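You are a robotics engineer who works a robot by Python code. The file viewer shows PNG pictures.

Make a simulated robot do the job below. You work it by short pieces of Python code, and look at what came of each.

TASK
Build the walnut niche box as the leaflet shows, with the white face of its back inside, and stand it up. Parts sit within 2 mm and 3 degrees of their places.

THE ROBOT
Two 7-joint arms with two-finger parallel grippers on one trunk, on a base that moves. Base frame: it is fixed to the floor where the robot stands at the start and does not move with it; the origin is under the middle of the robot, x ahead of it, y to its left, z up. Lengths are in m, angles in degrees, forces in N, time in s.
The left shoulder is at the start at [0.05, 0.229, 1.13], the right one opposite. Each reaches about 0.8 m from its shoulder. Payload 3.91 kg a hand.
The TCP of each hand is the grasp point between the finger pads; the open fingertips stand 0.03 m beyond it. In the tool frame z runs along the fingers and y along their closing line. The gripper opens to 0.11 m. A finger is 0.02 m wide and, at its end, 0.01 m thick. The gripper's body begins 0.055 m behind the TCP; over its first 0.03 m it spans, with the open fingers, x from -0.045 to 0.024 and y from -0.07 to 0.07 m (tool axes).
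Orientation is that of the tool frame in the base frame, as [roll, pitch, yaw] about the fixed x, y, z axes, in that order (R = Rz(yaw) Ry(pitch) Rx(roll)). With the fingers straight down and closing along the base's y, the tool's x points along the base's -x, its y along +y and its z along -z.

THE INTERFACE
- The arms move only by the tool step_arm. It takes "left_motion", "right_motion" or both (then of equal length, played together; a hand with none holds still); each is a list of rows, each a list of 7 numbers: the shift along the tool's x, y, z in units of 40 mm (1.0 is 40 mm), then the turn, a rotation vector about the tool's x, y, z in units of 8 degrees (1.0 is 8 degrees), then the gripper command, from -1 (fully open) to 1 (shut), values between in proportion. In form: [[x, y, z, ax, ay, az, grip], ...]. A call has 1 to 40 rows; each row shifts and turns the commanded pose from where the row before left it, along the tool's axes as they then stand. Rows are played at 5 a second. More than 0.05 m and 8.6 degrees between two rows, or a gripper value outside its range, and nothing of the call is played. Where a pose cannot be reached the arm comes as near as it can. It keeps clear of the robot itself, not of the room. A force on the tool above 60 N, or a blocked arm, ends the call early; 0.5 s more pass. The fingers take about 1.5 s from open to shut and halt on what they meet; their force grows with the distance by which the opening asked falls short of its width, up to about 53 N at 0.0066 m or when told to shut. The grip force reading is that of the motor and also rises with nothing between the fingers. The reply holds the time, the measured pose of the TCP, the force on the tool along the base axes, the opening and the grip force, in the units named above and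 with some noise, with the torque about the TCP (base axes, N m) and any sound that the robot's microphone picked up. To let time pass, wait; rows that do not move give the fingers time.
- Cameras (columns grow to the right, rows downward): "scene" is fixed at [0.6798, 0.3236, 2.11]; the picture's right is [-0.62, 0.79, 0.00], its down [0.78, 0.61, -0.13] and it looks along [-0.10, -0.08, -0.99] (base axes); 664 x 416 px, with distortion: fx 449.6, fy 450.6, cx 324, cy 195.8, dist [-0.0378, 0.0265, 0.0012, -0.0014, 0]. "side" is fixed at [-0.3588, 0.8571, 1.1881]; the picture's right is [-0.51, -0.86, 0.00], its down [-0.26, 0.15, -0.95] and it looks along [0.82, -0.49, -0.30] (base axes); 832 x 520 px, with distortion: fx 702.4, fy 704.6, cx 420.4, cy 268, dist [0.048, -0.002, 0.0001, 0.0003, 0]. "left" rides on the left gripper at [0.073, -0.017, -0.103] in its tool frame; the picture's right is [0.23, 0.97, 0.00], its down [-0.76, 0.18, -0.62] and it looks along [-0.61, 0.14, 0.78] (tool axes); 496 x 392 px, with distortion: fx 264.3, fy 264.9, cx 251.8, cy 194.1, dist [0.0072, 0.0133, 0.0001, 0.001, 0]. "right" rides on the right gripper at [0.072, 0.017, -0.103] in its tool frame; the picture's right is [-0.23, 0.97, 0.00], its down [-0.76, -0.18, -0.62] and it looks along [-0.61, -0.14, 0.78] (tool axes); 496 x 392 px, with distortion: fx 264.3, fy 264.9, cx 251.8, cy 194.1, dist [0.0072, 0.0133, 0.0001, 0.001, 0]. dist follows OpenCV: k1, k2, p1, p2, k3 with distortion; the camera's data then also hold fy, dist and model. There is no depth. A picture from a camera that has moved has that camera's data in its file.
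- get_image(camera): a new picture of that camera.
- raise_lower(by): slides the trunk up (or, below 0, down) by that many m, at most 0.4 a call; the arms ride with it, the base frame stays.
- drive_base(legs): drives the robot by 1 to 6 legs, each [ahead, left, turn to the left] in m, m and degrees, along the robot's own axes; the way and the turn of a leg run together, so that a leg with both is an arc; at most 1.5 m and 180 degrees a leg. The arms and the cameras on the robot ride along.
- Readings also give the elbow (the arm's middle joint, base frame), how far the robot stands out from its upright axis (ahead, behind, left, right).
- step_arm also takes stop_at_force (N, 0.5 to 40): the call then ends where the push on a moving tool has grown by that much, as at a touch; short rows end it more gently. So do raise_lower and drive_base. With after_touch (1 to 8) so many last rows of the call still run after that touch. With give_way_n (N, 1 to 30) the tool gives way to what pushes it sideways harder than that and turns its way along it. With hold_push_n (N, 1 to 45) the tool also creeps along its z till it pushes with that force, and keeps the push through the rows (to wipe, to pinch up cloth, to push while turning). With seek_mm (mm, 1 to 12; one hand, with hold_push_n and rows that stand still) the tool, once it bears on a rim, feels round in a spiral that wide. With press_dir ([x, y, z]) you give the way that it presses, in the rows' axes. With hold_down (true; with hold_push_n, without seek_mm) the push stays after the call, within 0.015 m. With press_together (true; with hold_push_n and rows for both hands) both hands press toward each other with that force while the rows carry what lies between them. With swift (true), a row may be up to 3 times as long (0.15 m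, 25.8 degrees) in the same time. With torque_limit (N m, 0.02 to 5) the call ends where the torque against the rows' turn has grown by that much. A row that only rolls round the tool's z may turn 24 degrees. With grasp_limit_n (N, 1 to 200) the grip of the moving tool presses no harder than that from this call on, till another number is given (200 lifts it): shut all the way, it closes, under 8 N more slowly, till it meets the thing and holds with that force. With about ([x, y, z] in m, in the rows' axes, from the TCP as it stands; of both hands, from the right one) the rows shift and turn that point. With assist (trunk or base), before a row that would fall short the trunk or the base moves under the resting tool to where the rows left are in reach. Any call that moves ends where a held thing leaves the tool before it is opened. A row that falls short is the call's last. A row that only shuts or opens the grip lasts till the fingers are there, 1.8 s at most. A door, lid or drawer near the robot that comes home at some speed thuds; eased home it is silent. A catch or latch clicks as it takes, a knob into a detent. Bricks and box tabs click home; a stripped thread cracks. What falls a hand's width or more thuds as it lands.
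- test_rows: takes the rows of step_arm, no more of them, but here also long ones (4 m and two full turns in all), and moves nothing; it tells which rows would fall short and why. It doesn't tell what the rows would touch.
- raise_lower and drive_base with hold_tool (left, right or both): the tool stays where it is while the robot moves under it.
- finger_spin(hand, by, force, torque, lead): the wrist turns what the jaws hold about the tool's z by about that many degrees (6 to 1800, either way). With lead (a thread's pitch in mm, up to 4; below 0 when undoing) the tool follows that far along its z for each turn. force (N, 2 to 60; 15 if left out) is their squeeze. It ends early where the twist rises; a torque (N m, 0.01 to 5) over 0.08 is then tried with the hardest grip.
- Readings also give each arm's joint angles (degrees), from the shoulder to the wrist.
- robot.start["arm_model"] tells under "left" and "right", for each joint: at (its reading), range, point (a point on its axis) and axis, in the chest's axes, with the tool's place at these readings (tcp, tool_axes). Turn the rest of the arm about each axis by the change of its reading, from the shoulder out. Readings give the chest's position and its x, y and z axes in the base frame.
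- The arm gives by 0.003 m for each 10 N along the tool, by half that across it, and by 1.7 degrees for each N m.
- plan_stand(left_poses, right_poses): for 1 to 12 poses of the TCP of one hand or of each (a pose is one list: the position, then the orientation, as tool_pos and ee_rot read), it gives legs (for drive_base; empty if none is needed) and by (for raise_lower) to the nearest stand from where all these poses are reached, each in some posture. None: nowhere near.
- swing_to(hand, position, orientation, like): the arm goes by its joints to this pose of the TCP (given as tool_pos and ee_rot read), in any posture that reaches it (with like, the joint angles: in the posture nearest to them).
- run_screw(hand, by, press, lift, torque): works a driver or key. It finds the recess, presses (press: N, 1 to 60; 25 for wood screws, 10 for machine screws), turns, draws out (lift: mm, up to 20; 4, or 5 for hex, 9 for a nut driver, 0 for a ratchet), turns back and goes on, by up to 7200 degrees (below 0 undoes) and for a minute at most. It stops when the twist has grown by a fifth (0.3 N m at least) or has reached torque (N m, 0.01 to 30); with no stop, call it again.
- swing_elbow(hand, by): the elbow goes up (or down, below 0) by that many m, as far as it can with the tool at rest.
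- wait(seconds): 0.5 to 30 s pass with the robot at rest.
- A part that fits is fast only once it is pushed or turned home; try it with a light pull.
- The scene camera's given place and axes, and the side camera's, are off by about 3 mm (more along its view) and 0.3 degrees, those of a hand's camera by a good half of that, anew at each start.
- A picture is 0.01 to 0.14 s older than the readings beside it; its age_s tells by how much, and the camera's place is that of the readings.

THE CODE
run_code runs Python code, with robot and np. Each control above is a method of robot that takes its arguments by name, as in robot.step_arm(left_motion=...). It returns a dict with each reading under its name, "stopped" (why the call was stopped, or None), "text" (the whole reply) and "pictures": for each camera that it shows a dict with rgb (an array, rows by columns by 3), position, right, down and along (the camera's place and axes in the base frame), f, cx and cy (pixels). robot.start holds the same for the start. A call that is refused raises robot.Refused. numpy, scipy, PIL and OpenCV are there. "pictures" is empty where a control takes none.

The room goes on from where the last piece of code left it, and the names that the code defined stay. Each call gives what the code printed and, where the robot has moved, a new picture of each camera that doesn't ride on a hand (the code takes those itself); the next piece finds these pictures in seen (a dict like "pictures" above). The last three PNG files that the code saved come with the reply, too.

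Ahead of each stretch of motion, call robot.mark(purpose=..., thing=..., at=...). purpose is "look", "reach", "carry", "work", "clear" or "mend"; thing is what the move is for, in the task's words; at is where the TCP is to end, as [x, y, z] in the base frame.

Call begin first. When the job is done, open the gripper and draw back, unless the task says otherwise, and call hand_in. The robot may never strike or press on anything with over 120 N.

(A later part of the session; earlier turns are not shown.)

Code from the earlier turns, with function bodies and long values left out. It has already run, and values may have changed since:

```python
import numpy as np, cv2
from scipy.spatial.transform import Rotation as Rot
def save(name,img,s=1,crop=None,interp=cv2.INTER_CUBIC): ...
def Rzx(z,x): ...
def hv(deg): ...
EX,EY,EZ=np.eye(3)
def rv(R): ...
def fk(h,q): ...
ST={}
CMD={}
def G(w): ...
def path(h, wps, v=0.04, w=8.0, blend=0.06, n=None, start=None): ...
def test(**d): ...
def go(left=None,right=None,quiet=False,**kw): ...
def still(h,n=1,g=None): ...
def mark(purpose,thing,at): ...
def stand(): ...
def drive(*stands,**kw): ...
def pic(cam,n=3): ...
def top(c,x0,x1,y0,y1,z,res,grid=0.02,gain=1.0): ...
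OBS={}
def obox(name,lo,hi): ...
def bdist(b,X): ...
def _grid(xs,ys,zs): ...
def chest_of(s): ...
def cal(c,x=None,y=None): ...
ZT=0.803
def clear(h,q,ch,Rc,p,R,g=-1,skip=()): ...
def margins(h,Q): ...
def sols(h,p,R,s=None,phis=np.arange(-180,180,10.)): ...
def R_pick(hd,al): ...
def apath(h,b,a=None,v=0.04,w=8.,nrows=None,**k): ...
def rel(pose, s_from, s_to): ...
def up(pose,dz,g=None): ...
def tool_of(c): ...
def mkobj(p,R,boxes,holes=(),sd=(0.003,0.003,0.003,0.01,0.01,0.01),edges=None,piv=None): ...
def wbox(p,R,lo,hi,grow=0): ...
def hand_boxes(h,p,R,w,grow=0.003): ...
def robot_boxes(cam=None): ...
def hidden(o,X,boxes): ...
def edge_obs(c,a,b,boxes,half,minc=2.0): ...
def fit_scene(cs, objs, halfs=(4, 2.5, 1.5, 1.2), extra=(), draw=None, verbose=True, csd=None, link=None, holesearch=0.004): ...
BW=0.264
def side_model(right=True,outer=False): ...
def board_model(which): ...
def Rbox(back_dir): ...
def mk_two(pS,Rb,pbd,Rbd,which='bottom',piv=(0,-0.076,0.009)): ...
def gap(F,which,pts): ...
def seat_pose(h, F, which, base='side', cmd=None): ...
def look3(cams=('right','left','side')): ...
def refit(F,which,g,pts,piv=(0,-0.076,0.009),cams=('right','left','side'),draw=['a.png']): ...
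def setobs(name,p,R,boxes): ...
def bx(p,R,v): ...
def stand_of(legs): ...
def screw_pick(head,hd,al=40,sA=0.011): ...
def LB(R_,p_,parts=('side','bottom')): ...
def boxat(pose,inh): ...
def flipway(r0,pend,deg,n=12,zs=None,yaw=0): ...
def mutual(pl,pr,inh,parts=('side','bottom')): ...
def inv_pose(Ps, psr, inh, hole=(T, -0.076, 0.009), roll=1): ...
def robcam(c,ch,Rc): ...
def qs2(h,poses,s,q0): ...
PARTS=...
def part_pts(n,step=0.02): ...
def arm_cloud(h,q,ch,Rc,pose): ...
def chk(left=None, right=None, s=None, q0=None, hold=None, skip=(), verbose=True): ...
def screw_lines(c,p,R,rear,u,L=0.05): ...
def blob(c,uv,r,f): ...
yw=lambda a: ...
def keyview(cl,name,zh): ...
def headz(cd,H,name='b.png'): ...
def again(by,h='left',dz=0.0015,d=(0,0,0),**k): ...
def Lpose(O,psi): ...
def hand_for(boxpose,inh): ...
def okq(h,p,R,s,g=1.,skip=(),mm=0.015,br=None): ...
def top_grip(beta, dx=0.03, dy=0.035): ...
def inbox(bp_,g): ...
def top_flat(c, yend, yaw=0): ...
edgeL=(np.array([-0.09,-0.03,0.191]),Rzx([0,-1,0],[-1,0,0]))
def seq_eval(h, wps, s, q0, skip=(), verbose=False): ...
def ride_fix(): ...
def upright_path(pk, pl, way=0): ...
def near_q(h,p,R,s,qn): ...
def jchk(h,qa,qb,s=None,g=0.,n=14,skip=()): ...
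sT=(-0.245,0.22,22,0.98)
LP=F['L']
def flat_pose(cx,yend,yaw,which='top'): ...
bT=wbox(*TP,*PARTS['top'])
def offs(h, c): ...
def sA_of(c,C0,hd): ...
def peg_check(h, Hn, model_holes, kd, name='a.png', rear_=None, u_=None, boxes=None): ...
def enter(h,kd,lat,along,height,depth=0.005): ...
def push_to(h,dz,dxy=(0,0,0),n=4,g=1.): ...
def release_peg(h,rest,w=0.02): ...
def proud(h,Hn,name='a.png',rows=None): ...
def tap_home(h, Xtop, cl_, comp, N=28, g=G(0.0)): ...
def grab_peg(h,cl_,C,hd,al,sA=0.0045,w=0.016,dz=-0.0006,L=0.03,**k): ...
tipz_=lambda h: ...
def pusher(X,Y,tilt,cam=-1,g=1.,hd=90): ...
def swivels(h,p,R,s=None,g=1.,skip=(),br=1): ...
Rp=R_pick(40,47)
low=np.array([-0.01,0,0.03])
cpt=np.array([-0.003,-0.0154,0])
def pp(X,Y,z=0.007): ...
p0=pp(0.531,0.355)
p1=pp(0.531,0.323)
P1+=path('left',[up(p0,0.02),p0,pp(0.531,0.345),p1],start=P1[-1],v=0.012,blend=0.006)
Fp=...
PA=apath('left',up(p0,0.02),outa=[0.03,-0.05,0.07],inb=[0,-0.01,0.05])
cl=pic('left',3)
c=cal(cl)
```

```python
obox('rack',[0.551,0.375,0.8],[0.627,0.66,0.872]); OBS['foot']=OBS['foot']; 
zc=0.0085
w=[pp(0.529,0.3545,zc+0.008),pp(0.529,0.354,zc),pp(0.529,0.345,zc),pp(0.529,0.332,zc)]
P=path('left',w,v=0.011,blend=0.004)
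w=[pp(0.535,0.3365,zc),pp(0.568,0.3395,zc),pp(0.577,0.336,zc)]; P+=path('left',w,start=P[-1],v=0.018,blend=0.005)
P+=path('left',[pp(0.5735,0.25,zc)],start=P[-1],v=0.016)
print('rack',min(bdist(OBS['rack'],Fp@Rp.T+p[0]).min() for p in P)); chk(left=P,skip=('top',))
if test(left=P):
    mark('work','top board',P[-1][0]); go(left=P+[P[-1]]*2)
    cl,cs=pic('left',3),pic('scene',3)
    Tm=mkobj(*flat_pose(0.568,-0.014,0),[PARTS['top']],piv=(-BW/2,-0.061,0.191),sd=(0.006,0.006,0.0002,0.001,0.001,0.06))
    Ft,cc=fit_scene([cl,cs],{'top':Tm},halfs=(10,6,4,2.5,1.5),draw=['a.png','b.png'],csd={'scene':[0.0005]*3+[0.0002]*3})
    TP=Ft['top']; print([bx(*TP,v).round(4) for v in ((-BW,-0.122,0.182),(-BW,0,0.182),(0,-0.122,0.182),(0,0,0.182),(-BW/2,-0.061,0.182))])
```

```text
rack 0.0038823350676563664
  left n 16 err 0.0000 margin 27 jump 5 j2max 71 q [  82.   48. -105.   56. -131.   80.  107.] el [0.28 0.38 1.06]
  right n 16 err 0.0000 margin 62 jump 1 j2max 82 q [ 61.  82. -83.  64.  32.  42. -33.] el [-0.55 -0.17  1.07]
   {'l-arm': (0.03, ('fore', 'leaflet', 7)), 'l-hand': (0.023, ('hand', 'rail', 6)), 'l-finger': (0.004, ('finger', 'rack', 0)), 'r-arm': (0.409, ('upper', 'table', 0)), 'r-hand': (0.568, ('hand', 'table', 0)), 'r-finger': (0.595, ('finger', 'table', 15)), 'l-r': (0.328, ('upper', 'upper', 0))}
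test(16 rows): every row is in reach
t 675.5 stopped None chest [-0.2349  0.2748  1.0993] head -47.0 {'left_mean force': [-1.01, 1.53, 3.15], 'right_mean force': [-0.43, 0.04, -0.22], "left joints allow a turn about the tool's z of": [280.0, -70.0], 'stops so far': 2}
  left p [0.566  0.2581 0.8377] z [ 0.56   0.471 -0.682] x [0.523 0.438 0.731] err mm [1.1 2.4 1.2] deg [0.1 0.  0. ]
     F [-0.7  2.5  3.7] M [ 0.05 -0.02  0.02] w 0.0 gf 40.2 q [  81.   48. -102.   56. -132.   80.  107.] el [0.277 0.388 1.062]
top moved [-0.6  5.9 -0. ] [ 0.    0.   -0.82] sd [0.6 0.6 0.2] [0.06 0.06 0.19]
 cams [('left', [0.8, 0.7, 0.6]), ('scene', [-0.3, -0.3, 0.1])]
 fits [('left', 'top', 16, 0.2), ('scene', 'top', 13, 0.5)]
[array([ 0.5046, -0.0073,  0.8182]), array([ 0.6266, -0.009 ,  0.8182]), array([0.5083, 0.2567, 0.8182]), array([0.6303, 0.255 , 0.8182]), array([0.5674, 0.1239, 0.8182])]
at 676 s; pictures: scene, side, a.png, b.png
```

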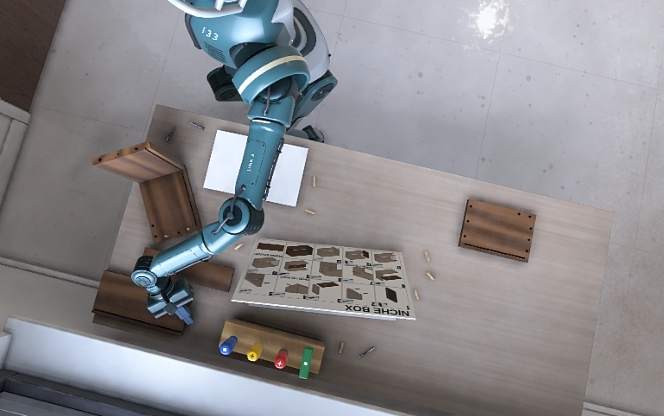

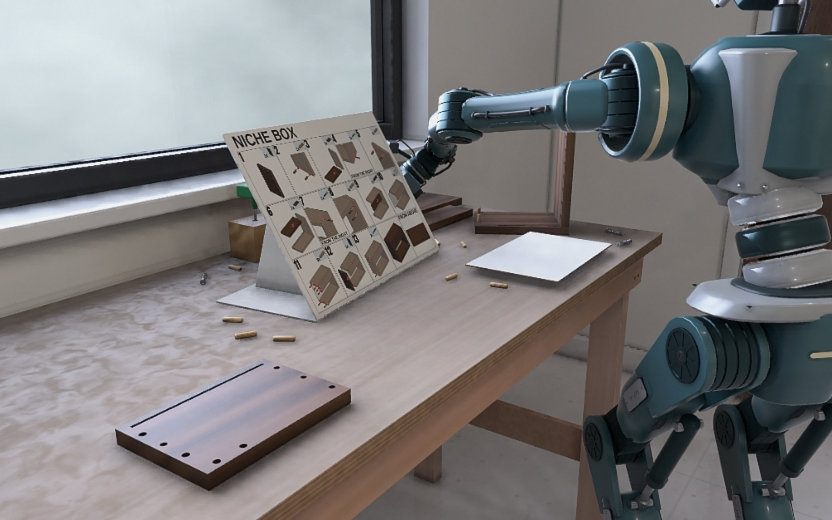

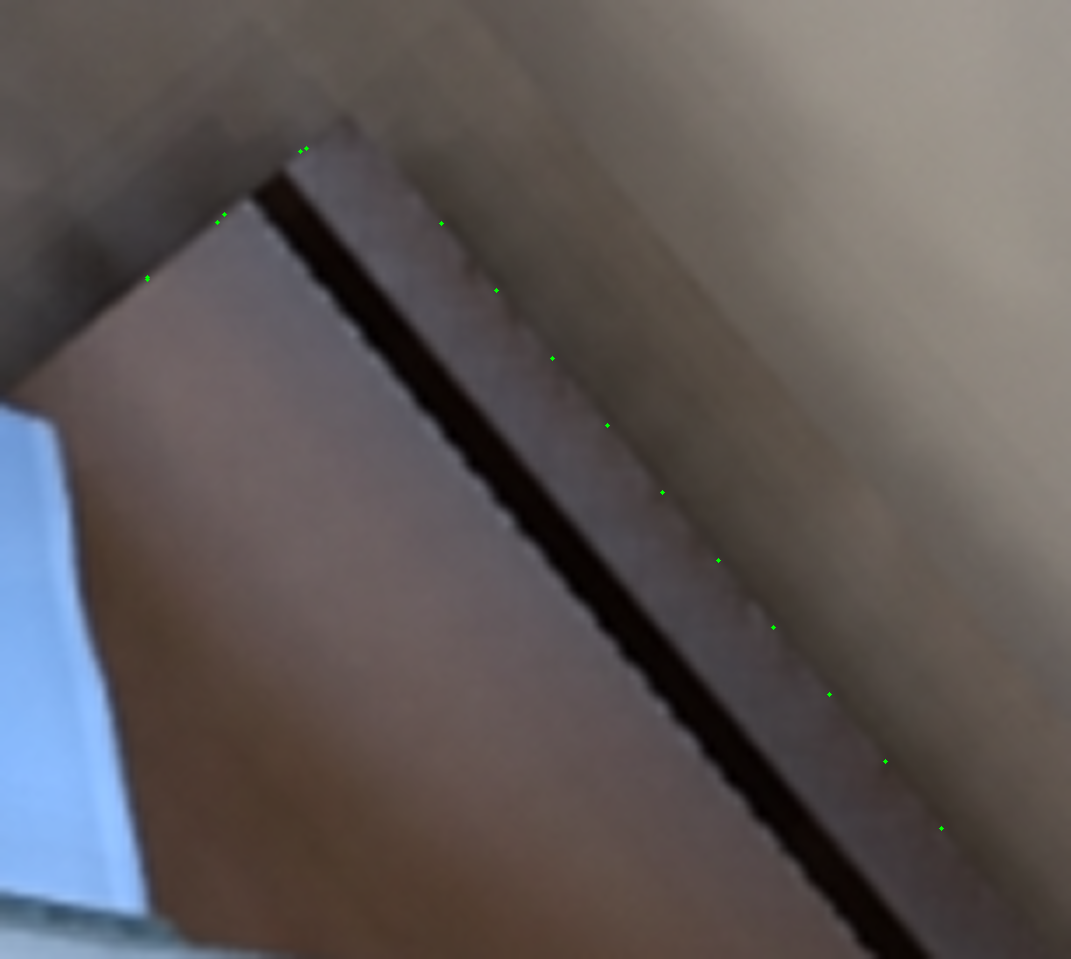

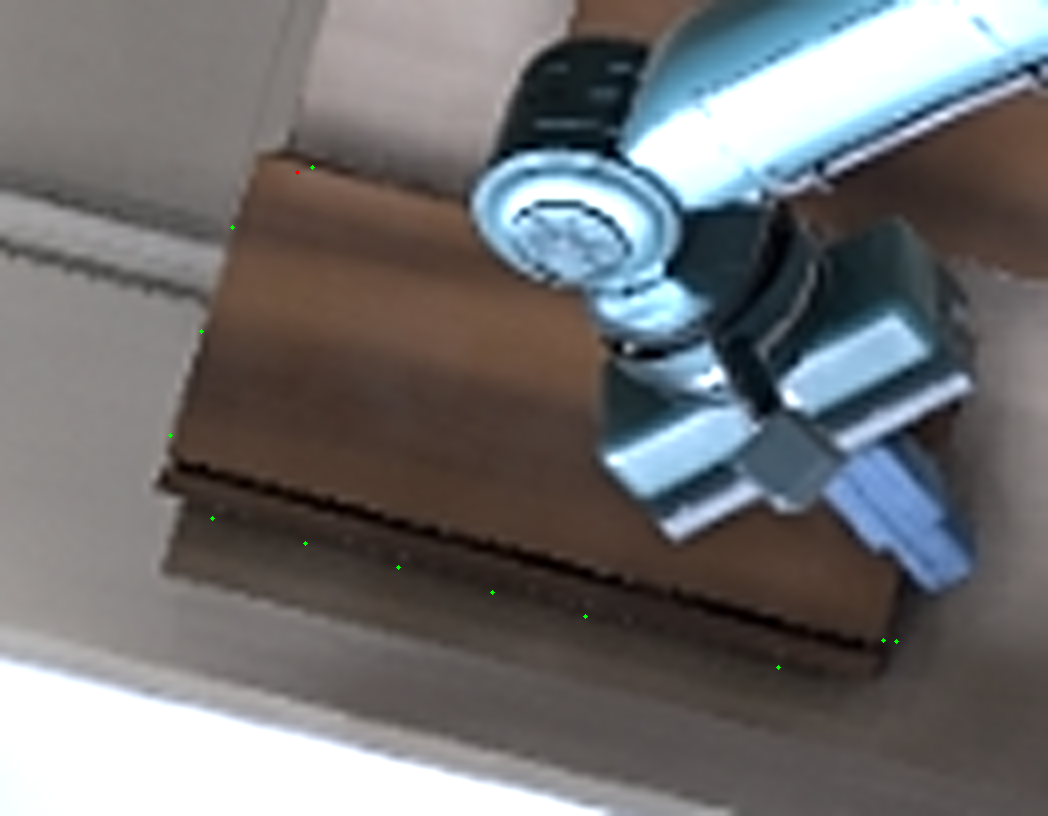

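```python
P=path('left',[pp(0.5702,0.172,zc)],v=0.016)
e=P[-1]; P+=[(e[0]+[0.001,0.006,0.003],e[1],1.),(e[0]+[0,0.008,0.02],e[1],1.),(e[0]+[-0.01,0.008,0.045],e[1],1.)]
mark('work','top board',e[0]); go(left=P)
cs=pic('scene',4)
Tm=mkobj(*flat_pose(0.563,-0.086,-1),[PARTS['top']],piv=(-BW/2,-0.061,0.191),sd=(0.006,0.006,0.0002,0.001,0.001,0.06))
cl=pic('left',3)
Ft,cc=fit_scene([cl,cs],{'top':Tm},halfs=(10,6,4,2.5,1.5),draw=[None,'b.png'],csd={'scene':[0.0005]*3+[0.0002]*3})
TP=Ft['top']; print([bx(*TP,v).round(4) for v in ((-BW,-0.122,0.182),(-BW,0,0.182),(0,-0.122,0.182),(0,0,0.182),(-BW/2,-0.061,0.182))])
OBS['top']=wbox(*TP,*PARTS['top'])
sT1=sT[:3]+(1.10,); eL=inbox(LP,edgeL)+(G(0.05),)
for pk_ in ((0.2,0.34,1.2),(0.17,0.36,1.22)):
    parkL_T=(np.array(pk_),Rzx(hv(-50)*np.cos(0.5)-EZ*np.sin(0.5),EZ),G(0.05)); parkL=rel(parkL_T,sT1,None); print(parkL[0])
    for way in (0,1):
        PL=apath('left',parkL,outa=[-0.02,0,0.25],inb=[0.12,0.03,0.1],way=way)
        print(way,len(PL),seq_eval('left',[PL],None,ST['left']['q']))
```

```text
t 677.8 stopped None chest [-0.2344  0.2745  1.0993] head -47.0 {"left joints allow a turn about the tool's z of": [280.0, -70.0], 'stops so far': 2}
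  left p [0.5522 0.1868 0.8796] z [ 0.559  0.468 -0.685] x [0.525 0.439 0.729] err mm [ 0.6  1.1 -1.9] deg [-0.1  0.2 -0.1]
     F [-0.3  0.5 -0.4] M [-0.03  0.01 -0.03] w 0.0 gf 40.6 q [  85.   39. -101.   50. -130.   86.  104.] el [0.271 0.334 1.077]
top moved [-6.6  0.9  0. ] [ 0.01  0.   -1.07] sd [0.6 0.6 0.2] [0.06 0.06 0.22]
 cams [('left', [-0.7, 0.1, -0.4]), ('scene', [0.3, -0.0, 0.1])]
 fits [('left', 'top', 11, 0.2), ('scene', 'top', 9, 0.5)]
[array([ 0.493 , -0.0828,  0.8182]), array([ 0.6149, -0.0872,  0.8182]), array([0.5026, 0.181 , 0.8183]), array([0.6245, 0.1766, 0.8183]), array([0.5587, 0.0469, 0.8183])]
[ 0.0372 -0.0978  1.1993]
0 26 [(18, 45, 7, 122, (0.11, 'f:L1'), [108.0, 31.0, -76.0, 100.0, -73.0, 48.0, 3.0])]
1 33 None
[ 0.0451 -0.0627  1.2193]
0 26 [(18, 46, 7, 123, (0.124, 'u:leaflet'), [111.0, 36.0, -75.0, 104.0, -69.0, 49.0, 3.0])]
1 33 None
at 678 s; pictures: scene, side, b.png
```

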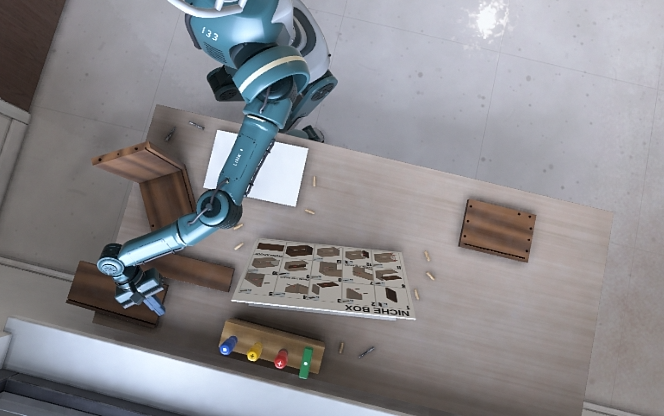

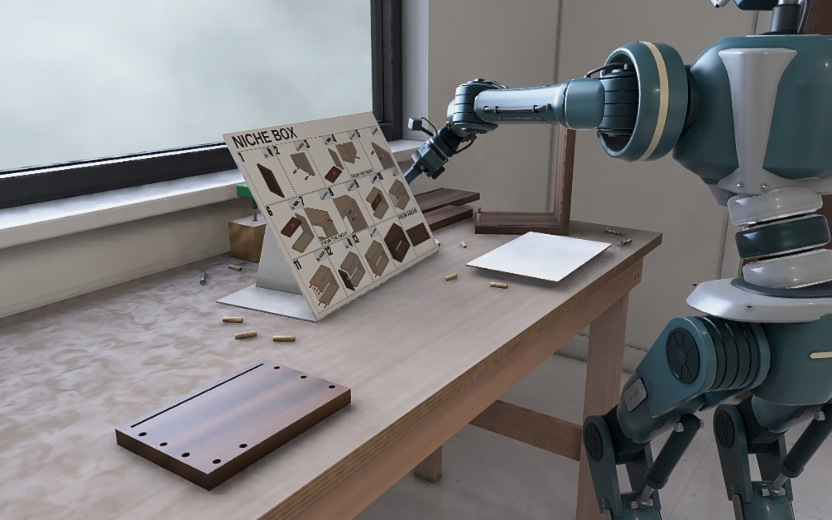

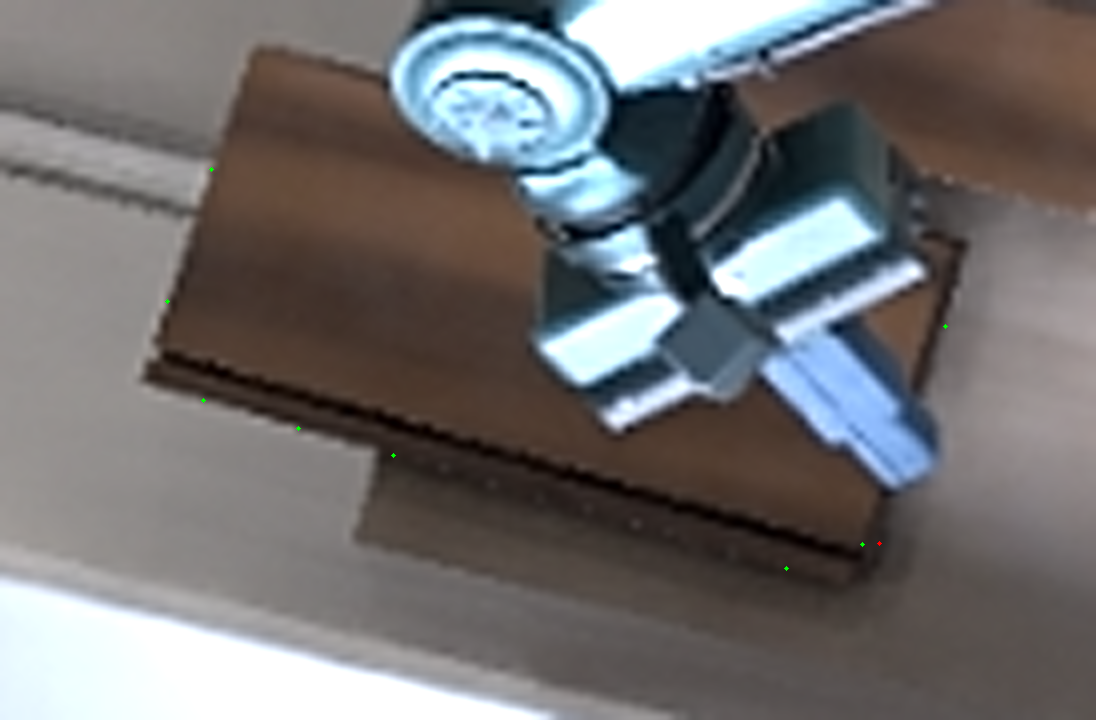

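```python
parkL_T=(np.array([0.2,0.36,1.21]),Rzx(hv(-50)*np.cos(0.4)-EZ*np.sin(0.4),EZ),G(0.05)); parkL=rel(parkL_T,sT1,None)
PL=apath('left',parkL,outa=[-0.02,0,0.27],inb=[0.12,0.03,0.08]); q=chk(left=PL)
s0=np.array(stand()+(ST['chest'][2],))
for f_ in (0.25,0.5,0.75,1.0,1.1):
    s=tuple(s0+(np.array(sT1)-s0)*f_) if f_<=1 else sT
    print(np.round(s,3)); chk(left=[rel(PL[-1],None,s)],s=s,q0=q)
sT2=sT[:3]+(1.11,)
lk=(eL[0]-eL[1][:,2]*0.085,eL[1],eL[2]); l0=rel(PL[-1],None,sT2)
print(seq_eval('left',[apath('left',lk,a=l0,outa=[0,0,-0.05],inb=[-0.03,0.02,0.08])+path('left',[eL],start=lk)],sT2,q['left']))
```

```text
left n 26 err 0.0000 margin 19 jump 7 j2max 46 q [104.  34. -74. 101. -72.  44.  -0.] el [0.26 0.32 1.17]
  right n 26 err 0.0000 margin 62 jump 1 j2max 82 q [ 61.  82. -83.  64.  32.  42. -33.] el [-0.55 -0.17  1.07]
   {'l-arm': (0.105, ('fore', 'L1', 25)), 'l-hand': (0.087, ('hand', 'sill', 0)), 'l-finger': (0.055, ('finger', 'top', 0)), 'r-arm': (0.409, ('upper', 'table', 0)), 'r-hand': (0.568, ('hand', 'table', 0)), 'r-finger': (0.595, ('finger', 'table', 25)), 'l-r': (0.328, ('upper', 'upper', 0))}
[ -0.237   0.261 -29.732   1.099]
  left n 1 err 0.0000 margin 43 jump 0 j2max 34 q [104.  34. -74. 101. -73.  44.   0.] el [0.22 0.45 1.17]
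  right n 1 err 0.0000 margin 62 jump 1 j2max 82 q [ 60.  82. -82.  64.  31.  42. -33.] el [-0.41 -0.25  1.07]
   {'l-arm': (0.13, ('wrist', 'L1', 0)), 'l-hand': (0.108, ('hand', 'L1', 0)), 'l-finger': (0.123, ('finger', 'L1', 0)), 'r-arm': (0.364, ('upper', 'table', 0)), 'r-hand': (0.487, ('hand', 'table', 0)), 'r-finger': (0.516, ('finger', 'table', 0)), 'l-r': (0.328, ('upper', 'upper', 0))}
[ -0.24    0.247 -12.488   1.1  ]
  left n 1 err 0.0000 margin 43 jump 0 j2max 34 q [104.  34. -74. 101. -73.  44.   0.] el [0.14 0.56 1.17]
  right n 1 err 0.0000 margin 62 jump 1 j2max 82 q [ 60.  82. -82.  64.  31.  42. -33.] el [-0.25 -0.3   1.07]
   {'l-arm': (0.154, ('wrist', 'L1', 0)), 'l-hand': (0.113, ('hand', 'L1', 0)), 'l-finger': (0.106, ('finger', 'L1', 0)), 'r-arm': (0.318, ('upper', 'table', 0)), 'r-hand': (0.42, ('hand', 'table', 0)), 'r-finger': (0.44, ('finger', 'L1', 0)), 'l-r': (0.328, ('upper', 'upper', 0))}
[-0.242  0.234  4.756  1.1  ]
  left n 1 err 0.0000 margin 43 jump 0 j2max 34 q [104.  34. -74. 101. -73.  44.   0.] el [0.03 0.65 1.17]
  right n 1 err 0.0000 margin 62 jump 1 j2max 82 q [ 60.  82. -82.  64.  31.  42. -33.] el [-0.09 -0.29  1.07]
   {'l-arm': (0.225, ('wrist', 'L1', 0)), 'l-hand': (0.179, ('hand', 'L1', 0)), 'l-finger': (0.125, ('finger', 'L1', 0)), 'r-arm': (0.271, ('upper', 'table', 0)), 'r-hand': (0.3, ('hand', 'L1', 0)), 'r-finger': (0.257, ('finger', 'top', 0)), 'l-r': (0.328, ('upper', 'upper', 0))}
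[-0.245  0.22  22.     1.1  ]
  left n 1 err 0.0000 margin 43 jump 0 j2max 34 q [104.  34. -74. 101. -73.  44.   0.] el [-0.11  0.69  1.17]
  right n 1 err 0.0000 margin 62 jump 1 j2max 82 q [ 60.  82. -82.  64.  31.  42. -33.] el [ 0.05 -0.23  1.07]
   {'l-arm': (0.315, ('wrist', 'L1', 0)), 'l-hand': (0.261, ('hand', 'L1', 0)), 'l-finger': (0.208, ('finger', 'L1', 0)), 'r-arm': (0.172, ('wrist', 'top', 0)), 'r-hand': (0.115, ('hand', 'top', 0)), 'r-finger': (0.11, ('finger', 'top', 0)), 'l-r': (0.328, ('upper', 'upper', 0))}
[-0.245  0.22  22.     0.98 ]
  left n 1 err 0.0000 margin 43 jump 0 j2max 34 q [104.  34. -74. 101. -73.  44.   0.] el [-0.11  0.69  1.05]
  right n 1 err 0.0000 margin 62 jump 1 j2max 82 q [ 60.  82. -82.  64.  31.  42. -33.] el [ 0.05 -0.23  0.95]
   {'l-arm': (0.208, ('upper', 'table', 0)), 'l-hand': (0.196, ('hand', 'foot', 0)), 'l-finger': (0.173, ('finger', 'L1', 0)), 'r-arm': (0.119, ('wrist', 'top', 0)), 'r-hand': (0.086, ('hand', 'top', 0)), 'r-finger': (0.006, ('finger', 'top', 0)), 'l-r': (0.328, ('upper', 'upper', 0))}
[(14, 35, 15, 109, (0.037, 'f:back'), [50.0, -9.0, -56.0, 51.0, -55.0, 35.0, -90.0])]
at 678 s; pictures: none, as the robot has not moved
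```

```python
def gripT(beta=40,dx=0.028,dy=0.033): return top_grip(beta,dx,dy)
for s in [(-0.25,0.22,20,1.04),(-0.245,0.2,20,1.04),(-0.25,0.18,16,1.04),(-0.245,0.2,20,1.06),(-0.26,0.15,14,1.05)]:
  for beta in (40,):
    gT=gripT(beta); pk=inbox(TP,gT)+(G(0.05),); pl=inbox(LP,gT)+(1.,); r0=rel(CMD['right'],None,s)
    pre=(pk[0]-pk[1][:,2]*0.08,pk[1],pk[2])
    P1=path('right',[pre,pk],start=r0,v=0.02); P2=apath('right',up(pl,0.04),a=(pk[0],pk[1],1.),outa=[0,-0.01,0.25],inb=[0.05,-0.02,0.07],f0=0.15)+path('right',[pl],start=up(pl,0.04))
    print(s,beta,r0[0].round(3),pre[0].round(3)); 
    for x in seq_eval('right',[P1,P2],s,ST['right']['q'],skip=('top',)) or []: print('   ',x)
    l0=rel(PL[-1],None,s); print('   L',seq_eval('left',[apath('left',lk,a=l0,outa=[0,0,-0.05],inb=[-0.03,0.02,0.08])+path('left',[eL],start=lk)],s,q['left']))
```

```text
(-0.25, 0.22, 20, 1.04) 40 [ 0.463 -0.141  0.905] [ 0.459 -0.1    0.809]
    (42, 81, 4, 32, (0.079, 'w:table'), [55.0, 59.0, -79.0, 44.0, 34.0, 42.0, -41.0])
    (6, 72, 12, 174, (0.038, 'f:L1'), [114.0, 40.0, -116.0, 45.0, -19.0, 100.0, -91.0])
   L [(20, 35, 15, 91, (0.015, 'u:table'), [57.0, -3.0, -59.0, 62.0, -60.0, 30.0, -73.0])]
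(-0.245, 0.2, 20, 1.04) 40 [ 0.468 -0.161  0.905] [ 0.459 -0.1    0.809]
    (48, 81, 4, 35, (0.079, 'w:table'), [54.0, 60.0, -78.0, 50.0, 38.0, 38.0, -46.0])
    (9, 72, 12, 171, (0.044, 'f:L1'), [112.0, 40.0, -110.0, 48.0, -23.0, 98.0, -87.0])
   L [(23, 35, 15, 89, (0.014, 'f:back'), [56.0, 0.0, -59.0, 65.0, -59.0, 30.0, -72.0])]
(-0.25, 0.18, 16, 1.04) 40 [ 0.436 -0.23   0.905] [ 0.459 -0.1    0.809]
   L [(31, 37, 14, 88, (0.012, 'f:back'), [55.0, 8.0, -57.0, 70.0, -58.0, 30.0, -71.0])]
(-0.245, 0.2, 20, 1.06) 40 [ 0.468 -0.161  0.925] [ 0.459 -0.1    0.809]
    (44, 81, 5, 38, (0.079, 'w:table'), [53.0, 57.0, -78.0, 46.0, 38.0, 41.0, -46.0])
    (11, 72, 11, 164, (0.05, 'f:L1'), [108.0, 42.0, -105.0, 50.0, -27.0, 96.0, -87.0])
   L [(23, 36, 14, 94, (0.02, 'f:back'), [54.0, -0.0, -58.0, 63.0, -58.0, 31.0, -77.0])]
(-0.26, 0.15, 14, 1.05) 40 [ 0.412 -0.284  0.915] [ 0.459 -0.1    0.809]
   L [(35, 40, 14, 92, (0.018, 'f:back'), [54.0, 12.0, -54.0, 69.0, -55.0, 33.0, -75.0])]
at 678 s; pictures: none, as the robot has not moved
```

```python
for s in [(-0.245,0.19,20,1.10),(-0.245,0.19,23,1.10),(-0.24,0.2,23,1.10)]:
  for beta in (35,45):
    gT=gripT(beta); pk=inbox(TP,gT)+(G(0.05),); pl=inbox(LP,gT)+(1.,); r0=rel(CMD['right'],None,s)
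    pre=(pk[0]-pk[1][:,2]*0.075,pk[1],pk[2])
    P1=apath('right',pre,a=r0,outa=[-0.03,-0.01,-0.03],inb=[-0.02,-0.02,0.02])+path('right',[pk],start=pre,v=0.02); P2=apath('right',up(pl,0.04),a=(pk[0],pk[1],1.),outa=[0,-0.01,0.22],inb=[0.03,-0.02,0.06],f0=0.15)+path('right',[pl],start=up(pl,0.04))
    print(s,beta,r0[0].round(3),pre[0].round(3)); 
    for x in seq_eval('right',[P1,P2],s,ST['right']['q'],skip=('top',)) or []: print('   ',x)
    l0=rel(PL[-1],None,s); print('   L',seq_eval('left',[apath('left',lk,a=l0,outa=[0,0,-0.05],inb=[-0.03,0.02,0.08])+path('left',[eL],start=lk)],s,q['left']))
```

```text
(-0.245, 0.19, 20, 1.1) 35 [ 0.468 -0.171  0.965] [ 0.459 -0.092  0.809]
    (41, 83, 10, 57, (0.07, 'w:table'), [50.0, 52.0, -80.0, 43.0, 50.0, 40.0, -57.0])
    (16, 72, 12, 162, (0.057, 'f:L1'), [97.0, 43.0, -92.0, 51.0, -33.0, 95.0, -86.0])
   L [(21, 36, 15, 103, (0.034, 'f:back'), [50.0, -2.0, -55.0, 58.0, -55.0, 35.0, -85.0])]
(-0.245, 0.19, 20, 1.1) 45 [ 0.468 -0.171  0.965] [ 0.467 -0.102  0.809]
    (21, 82, 7, 52, (0.088, 'w:table'), [53.0, 45.0, -82.0, 23.0, 32.0, 56.0, -39.0])
    (16, 69, 13, 156, (0.062, 'f:L1'), [101.0, 43.0, -94.0, 54.0, -40.0, 94.0, -84.0])
   L [(21, 36, 15, 103, (0.034, 'f:back'), [50.0, -2.0, -55.0, 58.0, -55.0, 35.0, -85.0])]
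(-0.245, 0.19, 23, 1.1) 35 [ 0.486 -0.133  0.965] [ 0.459 -0.092  0.809]
    (45, 83, 10, 57, (0.07, 'w:table'), [47.0, 57.0, -79.0, 47.0, 55.0, 40.0, -60.0])
    (16, 77, 14, 168, (0.06, 'f:L1'), [96.0, 49.0, -88.0, 56.0, -35.0, 94.0, -84.0])
   L [(17, 35, 13, 104, (0.035, 'f:back'), [51.0, -6.0, -55.0, 53.0, -54.0, 37.0, -88.0])]
(-0.245, 0.19, 23, 1.1) 45 [ 0.486 -0.133  0.965] [ 0.467 -0.102  0.809]
    (28, 83, 7, 47, (0.088, 'w:table'), [50.0, 51.0, -82.0, 30.0, 37.0, 54.0, -42.0])
    (16, 74, 12, 158, (0.064, 'f:L1'), [100.0, 48.0, -92.0, 59.0, -42.0, 93.0, -81.0])
   L [(17, 35, 13, 104, (0.035, 'f:back'), [51.0, -6.0, -55.0, 53.0, -54.0, 37.0, -88.0])]
(-0.24, 0.2, 23, 1.1) 35 [ 0.491 -0.123  0.965] [ 0.459 -0.092  0.809]
    (46, 83, 10, 55, (0.07, 'w:table'), [46.0, 59.0, -79.0, 48.0, 55.0, 41.0, -60.0])
    (16, 79, 15, 169, (0.06, 'f:L1'), [95.0, 51.0, -88.0, 59.0, -35.0, 94.0, -84.0])
   L [(17, 35, 14, 104, (0.034, 'f:back'), [51.0, -6.0, -56.0, 54.0, -55.0, 36.0, -87.0])]
(-0.24, 0.2, 23, 1.1) 45 [ 0.491 -0.123  0.965] [ 0.467 -0.102  0.809]
    (29, 83, 7, 46, (0.088, 'w:table'), [49.0, 53.0, -82.0, 31.0, 37.0, 55.0, -42.0])
    (16, 76, 11, 158, (0.064, 'f:L1'), [100.0, 51.0, -92.0, 61.0, -42.0, 93.0, -81.0])
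   L [(17, 35, 14, 104, (0.034, 'f:back'), [51.0, -6.0, -56.0, 54.0, -55.0, 36.0, -87.0])]
at 678 s; pictures: none, as the robot has not moved
```

```python
sT=(-0.245,0.19,22,1.10)
if test(left=PL):
    mark('clear','top board',PL[-1][0]); r=go(left=PL)
    print(clear('left',ST['left']['q'],*chest_of(None),ST['left']['p'],ST['left']['R'],1.))
    gT=gripT(38); pk=inbox(TP,gT)+(G(0.05),)
    mark('reach','top board',pk[0]); r=drive(sT[:3]); ride_fix()
    if not r['stopped']:
        pre=(pk[0]-pk[1][:,2]*0.08,pk[1],pk[2])
        P1=apath('right',pre,outa=[-0.03,-0.01,-0.03],inb=[-0.02,-0.02,0.02],v=0.03); chk(right=P1)
        if test(right=P1):
            go(right=P1+[P1[-1]]*2)
            cr,cs=pic('right',4),pic('scene',3); save('a.png',cr['rgb'],2)
            Tm=mkobj(*TP,[PARTS['top']],piv=(-BW+0.03,-0.1,0.191),sd=(0.002,0.002,0.0002,0.001,0.001,0.01))
            Ft,cc=fit_scene([cr,cs],{'top':Tm},halfs=(6,4,2.5,1.5),draw=['b.png'],csd={'scene':[0.0005]*3+[0.0002]*3})
```

```text
test(26 rows): every row is in reach
t 683.5 stopped None chest [-0.2339  0.2752  1.1014] head -47.0 {"left joints allow a turn about the tool's z of": [170.0, -170.0], 'stops so far': 2}
  left p [ 0.0567 -0.0896  1.2071] z [-0.445 -0.807 -0.389] x [-0.189 -0.34   0.921] err mm [ 0.8  1.  -2.2] deg [-0.1 -0.1  0.1]
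     F [-0.2  0.8  0.6] M [-0.02 -0.01 -0.02] w 0.0486 gf 0.0 q [ 92.  30. -59. 102. -84.  54.   4.] el [0.259 0.293 1.124]
{'arm': (0.079, 'f:L1'), 'hand': (0.151, 'h:L1'), 'finger': (0.195, 'f:L1')}
t 686.9 stopped None chest [-0.2446  0.1889  1.102 ] head 21.0 {'stops so far': 2}
  left p [0.2023 0.3235 1.206 ] z [ 0.576 -0.719 -0.389] x [ 0.243 -0.304  0.921] err mm [-1.   3.1 -3.8] deg [-0.  -0.  -0.3]
     F [-1.   0.5  0.7] M [-0.01  0.03 -0.02] w 0.0486 gf 0.0 q [ 92.  30. -59. 102. -83.  54.   3.] el [-0.072  0.652  1.121]
  right p [ 0.4758 -0.1597  0.9632] z [ 0.778  0.628 -0.   ] x [ 0.628 -0.778  0.002] err mm [ 0.4  0.8 -1.1] deg [-0.1 -0.  -0.1]
     F [-1.   0.  -0.6] M [-0.    0.01 -0.01] w 0.0494 gf 0.0 q [ 61.  81. -84.  64.  32.  42. -33.] el [ 0.049 -0.264  1.072]
  left n 7 err 0.0000 margin 42 jump 0 j2max 31 q [ 92.  31. -59. 102. -83.  54.   3.] el [-0.07  0.65  1.12]
  right n 7 err 0.0000 margin 57 jump 7 j2max 82 q [ 41.  67. -80.  59.  56.  46. -63.] el [ 0.07 -0.23  1.  ]
   {'l-arm': (0.267, ('upper', 'table', 0)), 'l-hand': (0.229, ('hand', 'L1', 0)), 'l-finger': (0.176, ('finger', 'L1', 6)), 'r-arm': (0.122, ('wrist', 'table', 6)), 'r-hand': (0.089, ('hand', 'table', 6)), 'r-finger': (0.018, ('finger', 'top', 6)), 'l-r': (0.328, ('upper', 'upper', 0))}
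test(7 rows): every row is in reach
t 688.7 stopped None chest [-0.2449  0.189   1.102 ] head 21.0 {'left_mean force': [-0.14, -0.18, 0.29], 'right_mean force': [0.25, 0.04, -0.22], "right joints allow a turn about the tool's z of": [240.0, -110.0], 'stops so far': 2}
  right p [ 0.4553 -0.0974  0.8089] z [0.81  0.587 0.005] x [ 0.587 -0.81   0.002] err mm [-2.1  0.4 -0.3] deg [ 0.1 -0.3 -0. ]
     F [0.4 0.6 0.3] M [-0.03 -0.01 -0.05] w 0.0494 gf 0.1 q [ 42.  67. -81.  60.  58.  46. -64.] el [ 0.073 -0.232  0.999]
top moved [ 0.5  0.7 -0.1] [ 0.05 -0.03 -0.4 ] sd [0.5 0.5 0.2] [0.05 0.05 0.15]
 cams [('right', [-1.4, -1.1, 1.8]), ('scene', [0.5, 0.4, 0.1])]
 fits [('right', 'top', 37, 0.4), ('scene', 'top', 29, 0.7)]
at 689 s; pictures: scene, side, a.png, b.png
```

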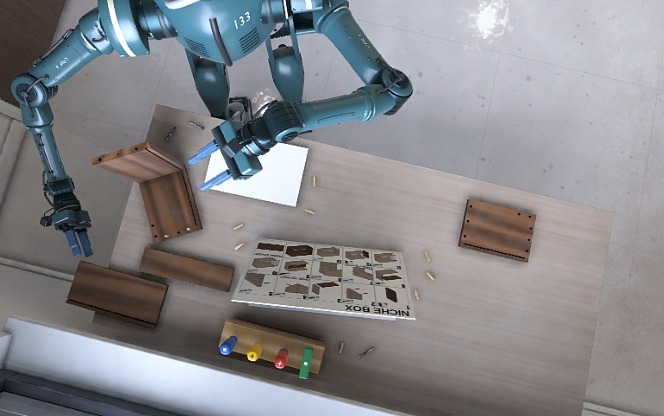

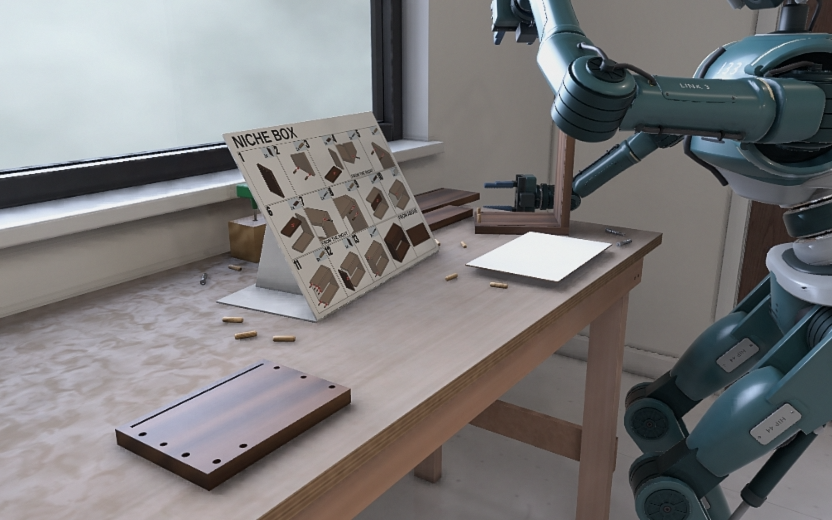

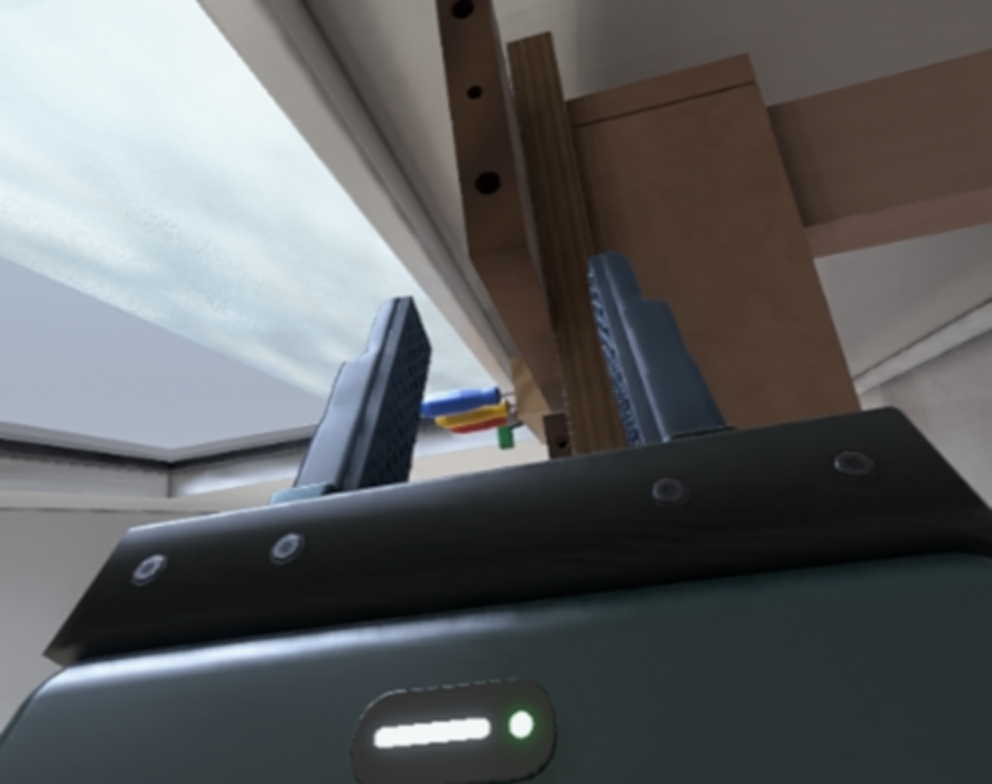

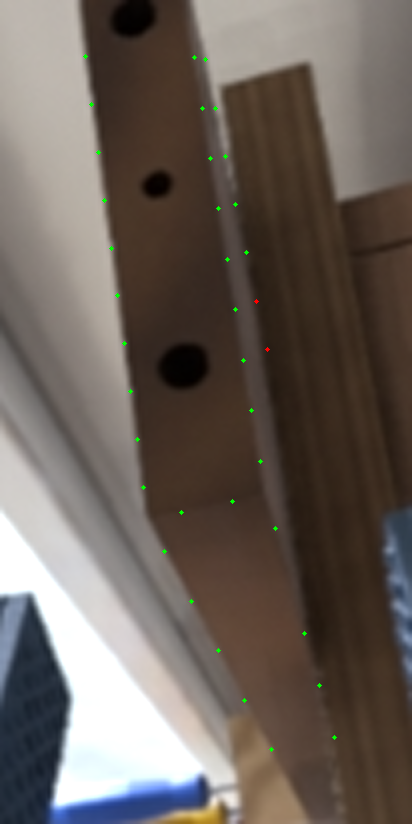

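```python
TP=Ft['top']; pk=inbox(TP,gT)+(G(0.036),)
pk=(pk[0]+[0.001,0,-0.0003],pk[1],pk[2])
P=path('right',[pk],v=0.022)
r=go(right=P+still('right',0)+[(pk[0],pk[1],G(0.024)),(pk[0],pk[1],1.)]+[(pk[0],pk[1],1.)]*2)
cr,cs=pic('right',4),pic('scene',3); save('a.png',cr['rgb'],2)
Tm=mkobj(*TP,[PARTS['top']],piv=(-BW+0.03,-0.1,0.191),sd=(0.001,0.001,0.0005,0.003,0.003,0.005))
Ft,cc=fit_scene([cr,cs],{'top':Tm},halfs=(6,4,2.5,1.5),csd={'scene':[0.0005]*3+[0.0002]*3})
def in_hand(h,pose,c,cfit):
    tp,tR=tool_of(cal(c)); tp=tp+cfit['position']-cal(c)['position']; pm=(tp+ST[h]['p'])/2; Rm=Rot.from_matrix([tR,ST[h]['R']]).mean().as_matrix()
    return Rm.T@(pose[0]-pm),Rm.T@pose[1]
inT=in_hand('right',Ft['top'],cr,cc[0]); print(inT[0]+inT[1]@gT[0],rv(inT[1]@gT[1]))
```

```text
t 691.5 stopped None chest [-0.2452  0.1905  1.101 ] head 21.0 {'left_mean force': [-0.01, -0.03, 0.17], 'right_mean force': [0.02, 0.1, 1.02], "right joints allow a turn about the tool's z of": [230.0, -120.0], 'stops so far': 2}
  right p [ 0.5246 -0.0491  0.8092] z [0.813 0.583 0.   ] x [ 0.583 -0.813  0.   ] err mm [0.9 1.2 0.4] deg [-0.1  0.   0.1]
     F [ 0.2 -0.4  1.1] M [-0.08 -0.04  0.02] w 0.0178 gf 52.5 q [ 52.  52. -87.  40.  51.  44. -54.] el [ 0.119 -0.163  0.974]
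top moved [-0.6 -0.5 -0.3] [0.25 0.1  0.04] sd [0.6 0.5 0.4] [0.11 0.08 0.15]
 cams [('right', [0.1, 0.1, 0.6]), ('scene', [0.1, 0.1, 0.0])]
 fits [('right', 'top', 38, 0.3), ('scene', 'top', 26, 0.6)]
[-0.0019 -0.0002  0.0001] [0.1732 0.1285 0.3569]
at 692 s; pictures: scene, side, a.png
```

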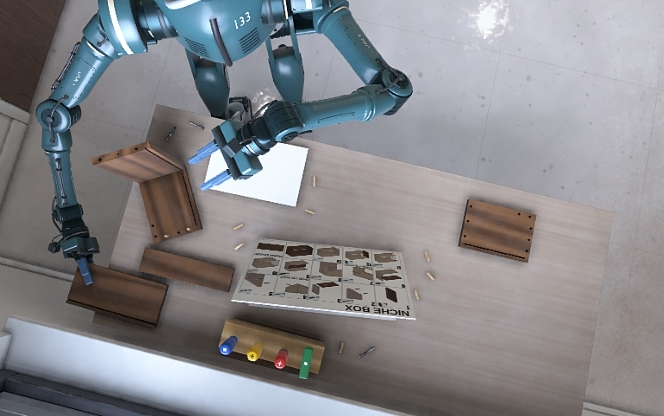

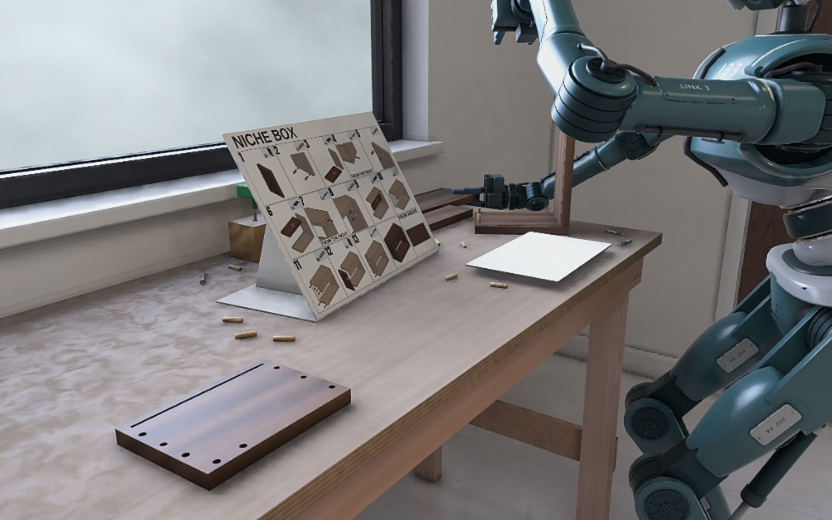

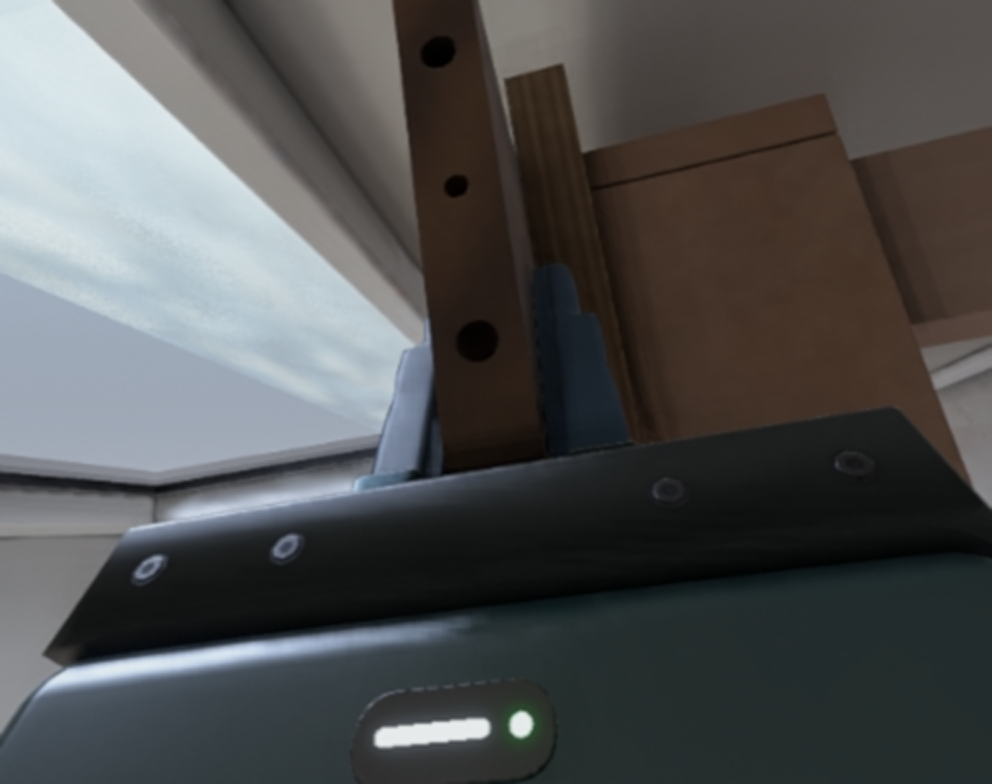

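```python
OBS.pop('top',None)
HT=('right',inT,('top',))
pl=hand_for(LP,inT)+(1.,); c0=CMD['right']
PR=apath('right',up(pl,0.032),outa=[0,-0.01,0.24],inb=[0.03,-0.02,0.07],f0=0.14,f1=0.88,v=0.035,w=7)
J=bx(*LP,(0,-0.065,0.191)); zl=hv(-28)*np.cos(0.12)-EZ*np.sin(0.12)
lookL=(J-hv(-28)*0.135+EZ*0.08,Rzx(zl,EZ),G(0.1))
PL=apath('left',lookL,outa=[-0.02,0.0,-0.06],inb=[-0.03,0.02,0.08],nrows=len(PR)-4); PL=still('left',4)+PL
q=chk(left=PL,right=PR,hold=HT)
eL=inbox(LP,edgeL)+(G(0.05),); lk=(eL[0]-eL[1][:,2]*0.07,eL[1],eL[2])
chk(left=path('left',[lk,eL],start=lookL),right=[pl],q0=q,hold=HT,skip=('L',))
test(left=PL,right=PR)
```

```text
left n 26 err 0.0000 margin 7 jump 11 j2max 34 q [   5.  -15.  -30.  105. -155.   40.  -33.] el [-0.21  0.35  0.81]
  right n 26 err 0.0000 margin 15 jump 11 j2max 72 q [102.  44. -93.  52. -34.  96. -83.] el [ 0.17 -0.11  1.15]
   {'l-arm': (0.034, ('fore', 'back', 25)), 'l-hand': (0.041, ('hand', 'back', 25)), 'l-finger': (0.047, ('finger', 'L1', 25)), 'r-arm': (0.071, ('fore', 'L1', 25)), 'r-hand': (0.04, ('hand', 'table', 0)), 'r-finger': (0.025, ('finger', 'table', 0)), 'l-r': (0.19, ('finger', 'finger', 25)), 'load-table': (0.017, ('top', 'table', 0)), 'load-obs': (0.021, ('top', 'rail', 0)), 'load-trunk': (0.388, ('top', 25)), 'load-l': (0.05, ('top', 'finger', 25)), 'load-r': (0.043, ('top', 'wrist', 25))}
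  left n 7 err 0.0000 margin 13 jump 25 j2max 5 q [ 46.  -7. -43.  56. -71.  42. -82.] el [-0.05  0.46  0.9 ]
  right n 7 err 0.0000 margin 22 jump 3 j2max 45 q [ 98.  45. -93.  54. -35.  93. -85.] el [ 0.17 -0.11  1.13]
   {'l-arm': (0.012, ('fore', 'back', 2)), 'l-hand': (0.041, ('hand', 'back', 0)), 'l-finger': (0.057, ('finger', 'L1', 0)), 'r-arm': (0.06, ('fore', 'L1', 0)), 'r-hand': (0.104, ('hand', 'L1', 6)), 'r-finger': (0.157, ('finger', 'L1', 6)), 'l-r': (0.108, ('finger', 'finger', 6)), 'load-table': (0.018, ('top', 'table', 0)), 'load-obs': (0.025, ('top', 'rail', 6)), 'load-trunk': (0.388, ('top', 6)), 'load-l': (0.015, ('top', 'finger', 4)), 'load-r': (0.043, ('top', 'wrist', 6))}
test(26 rows): every row is in reach
at 692 s; pictures: scene, side
```

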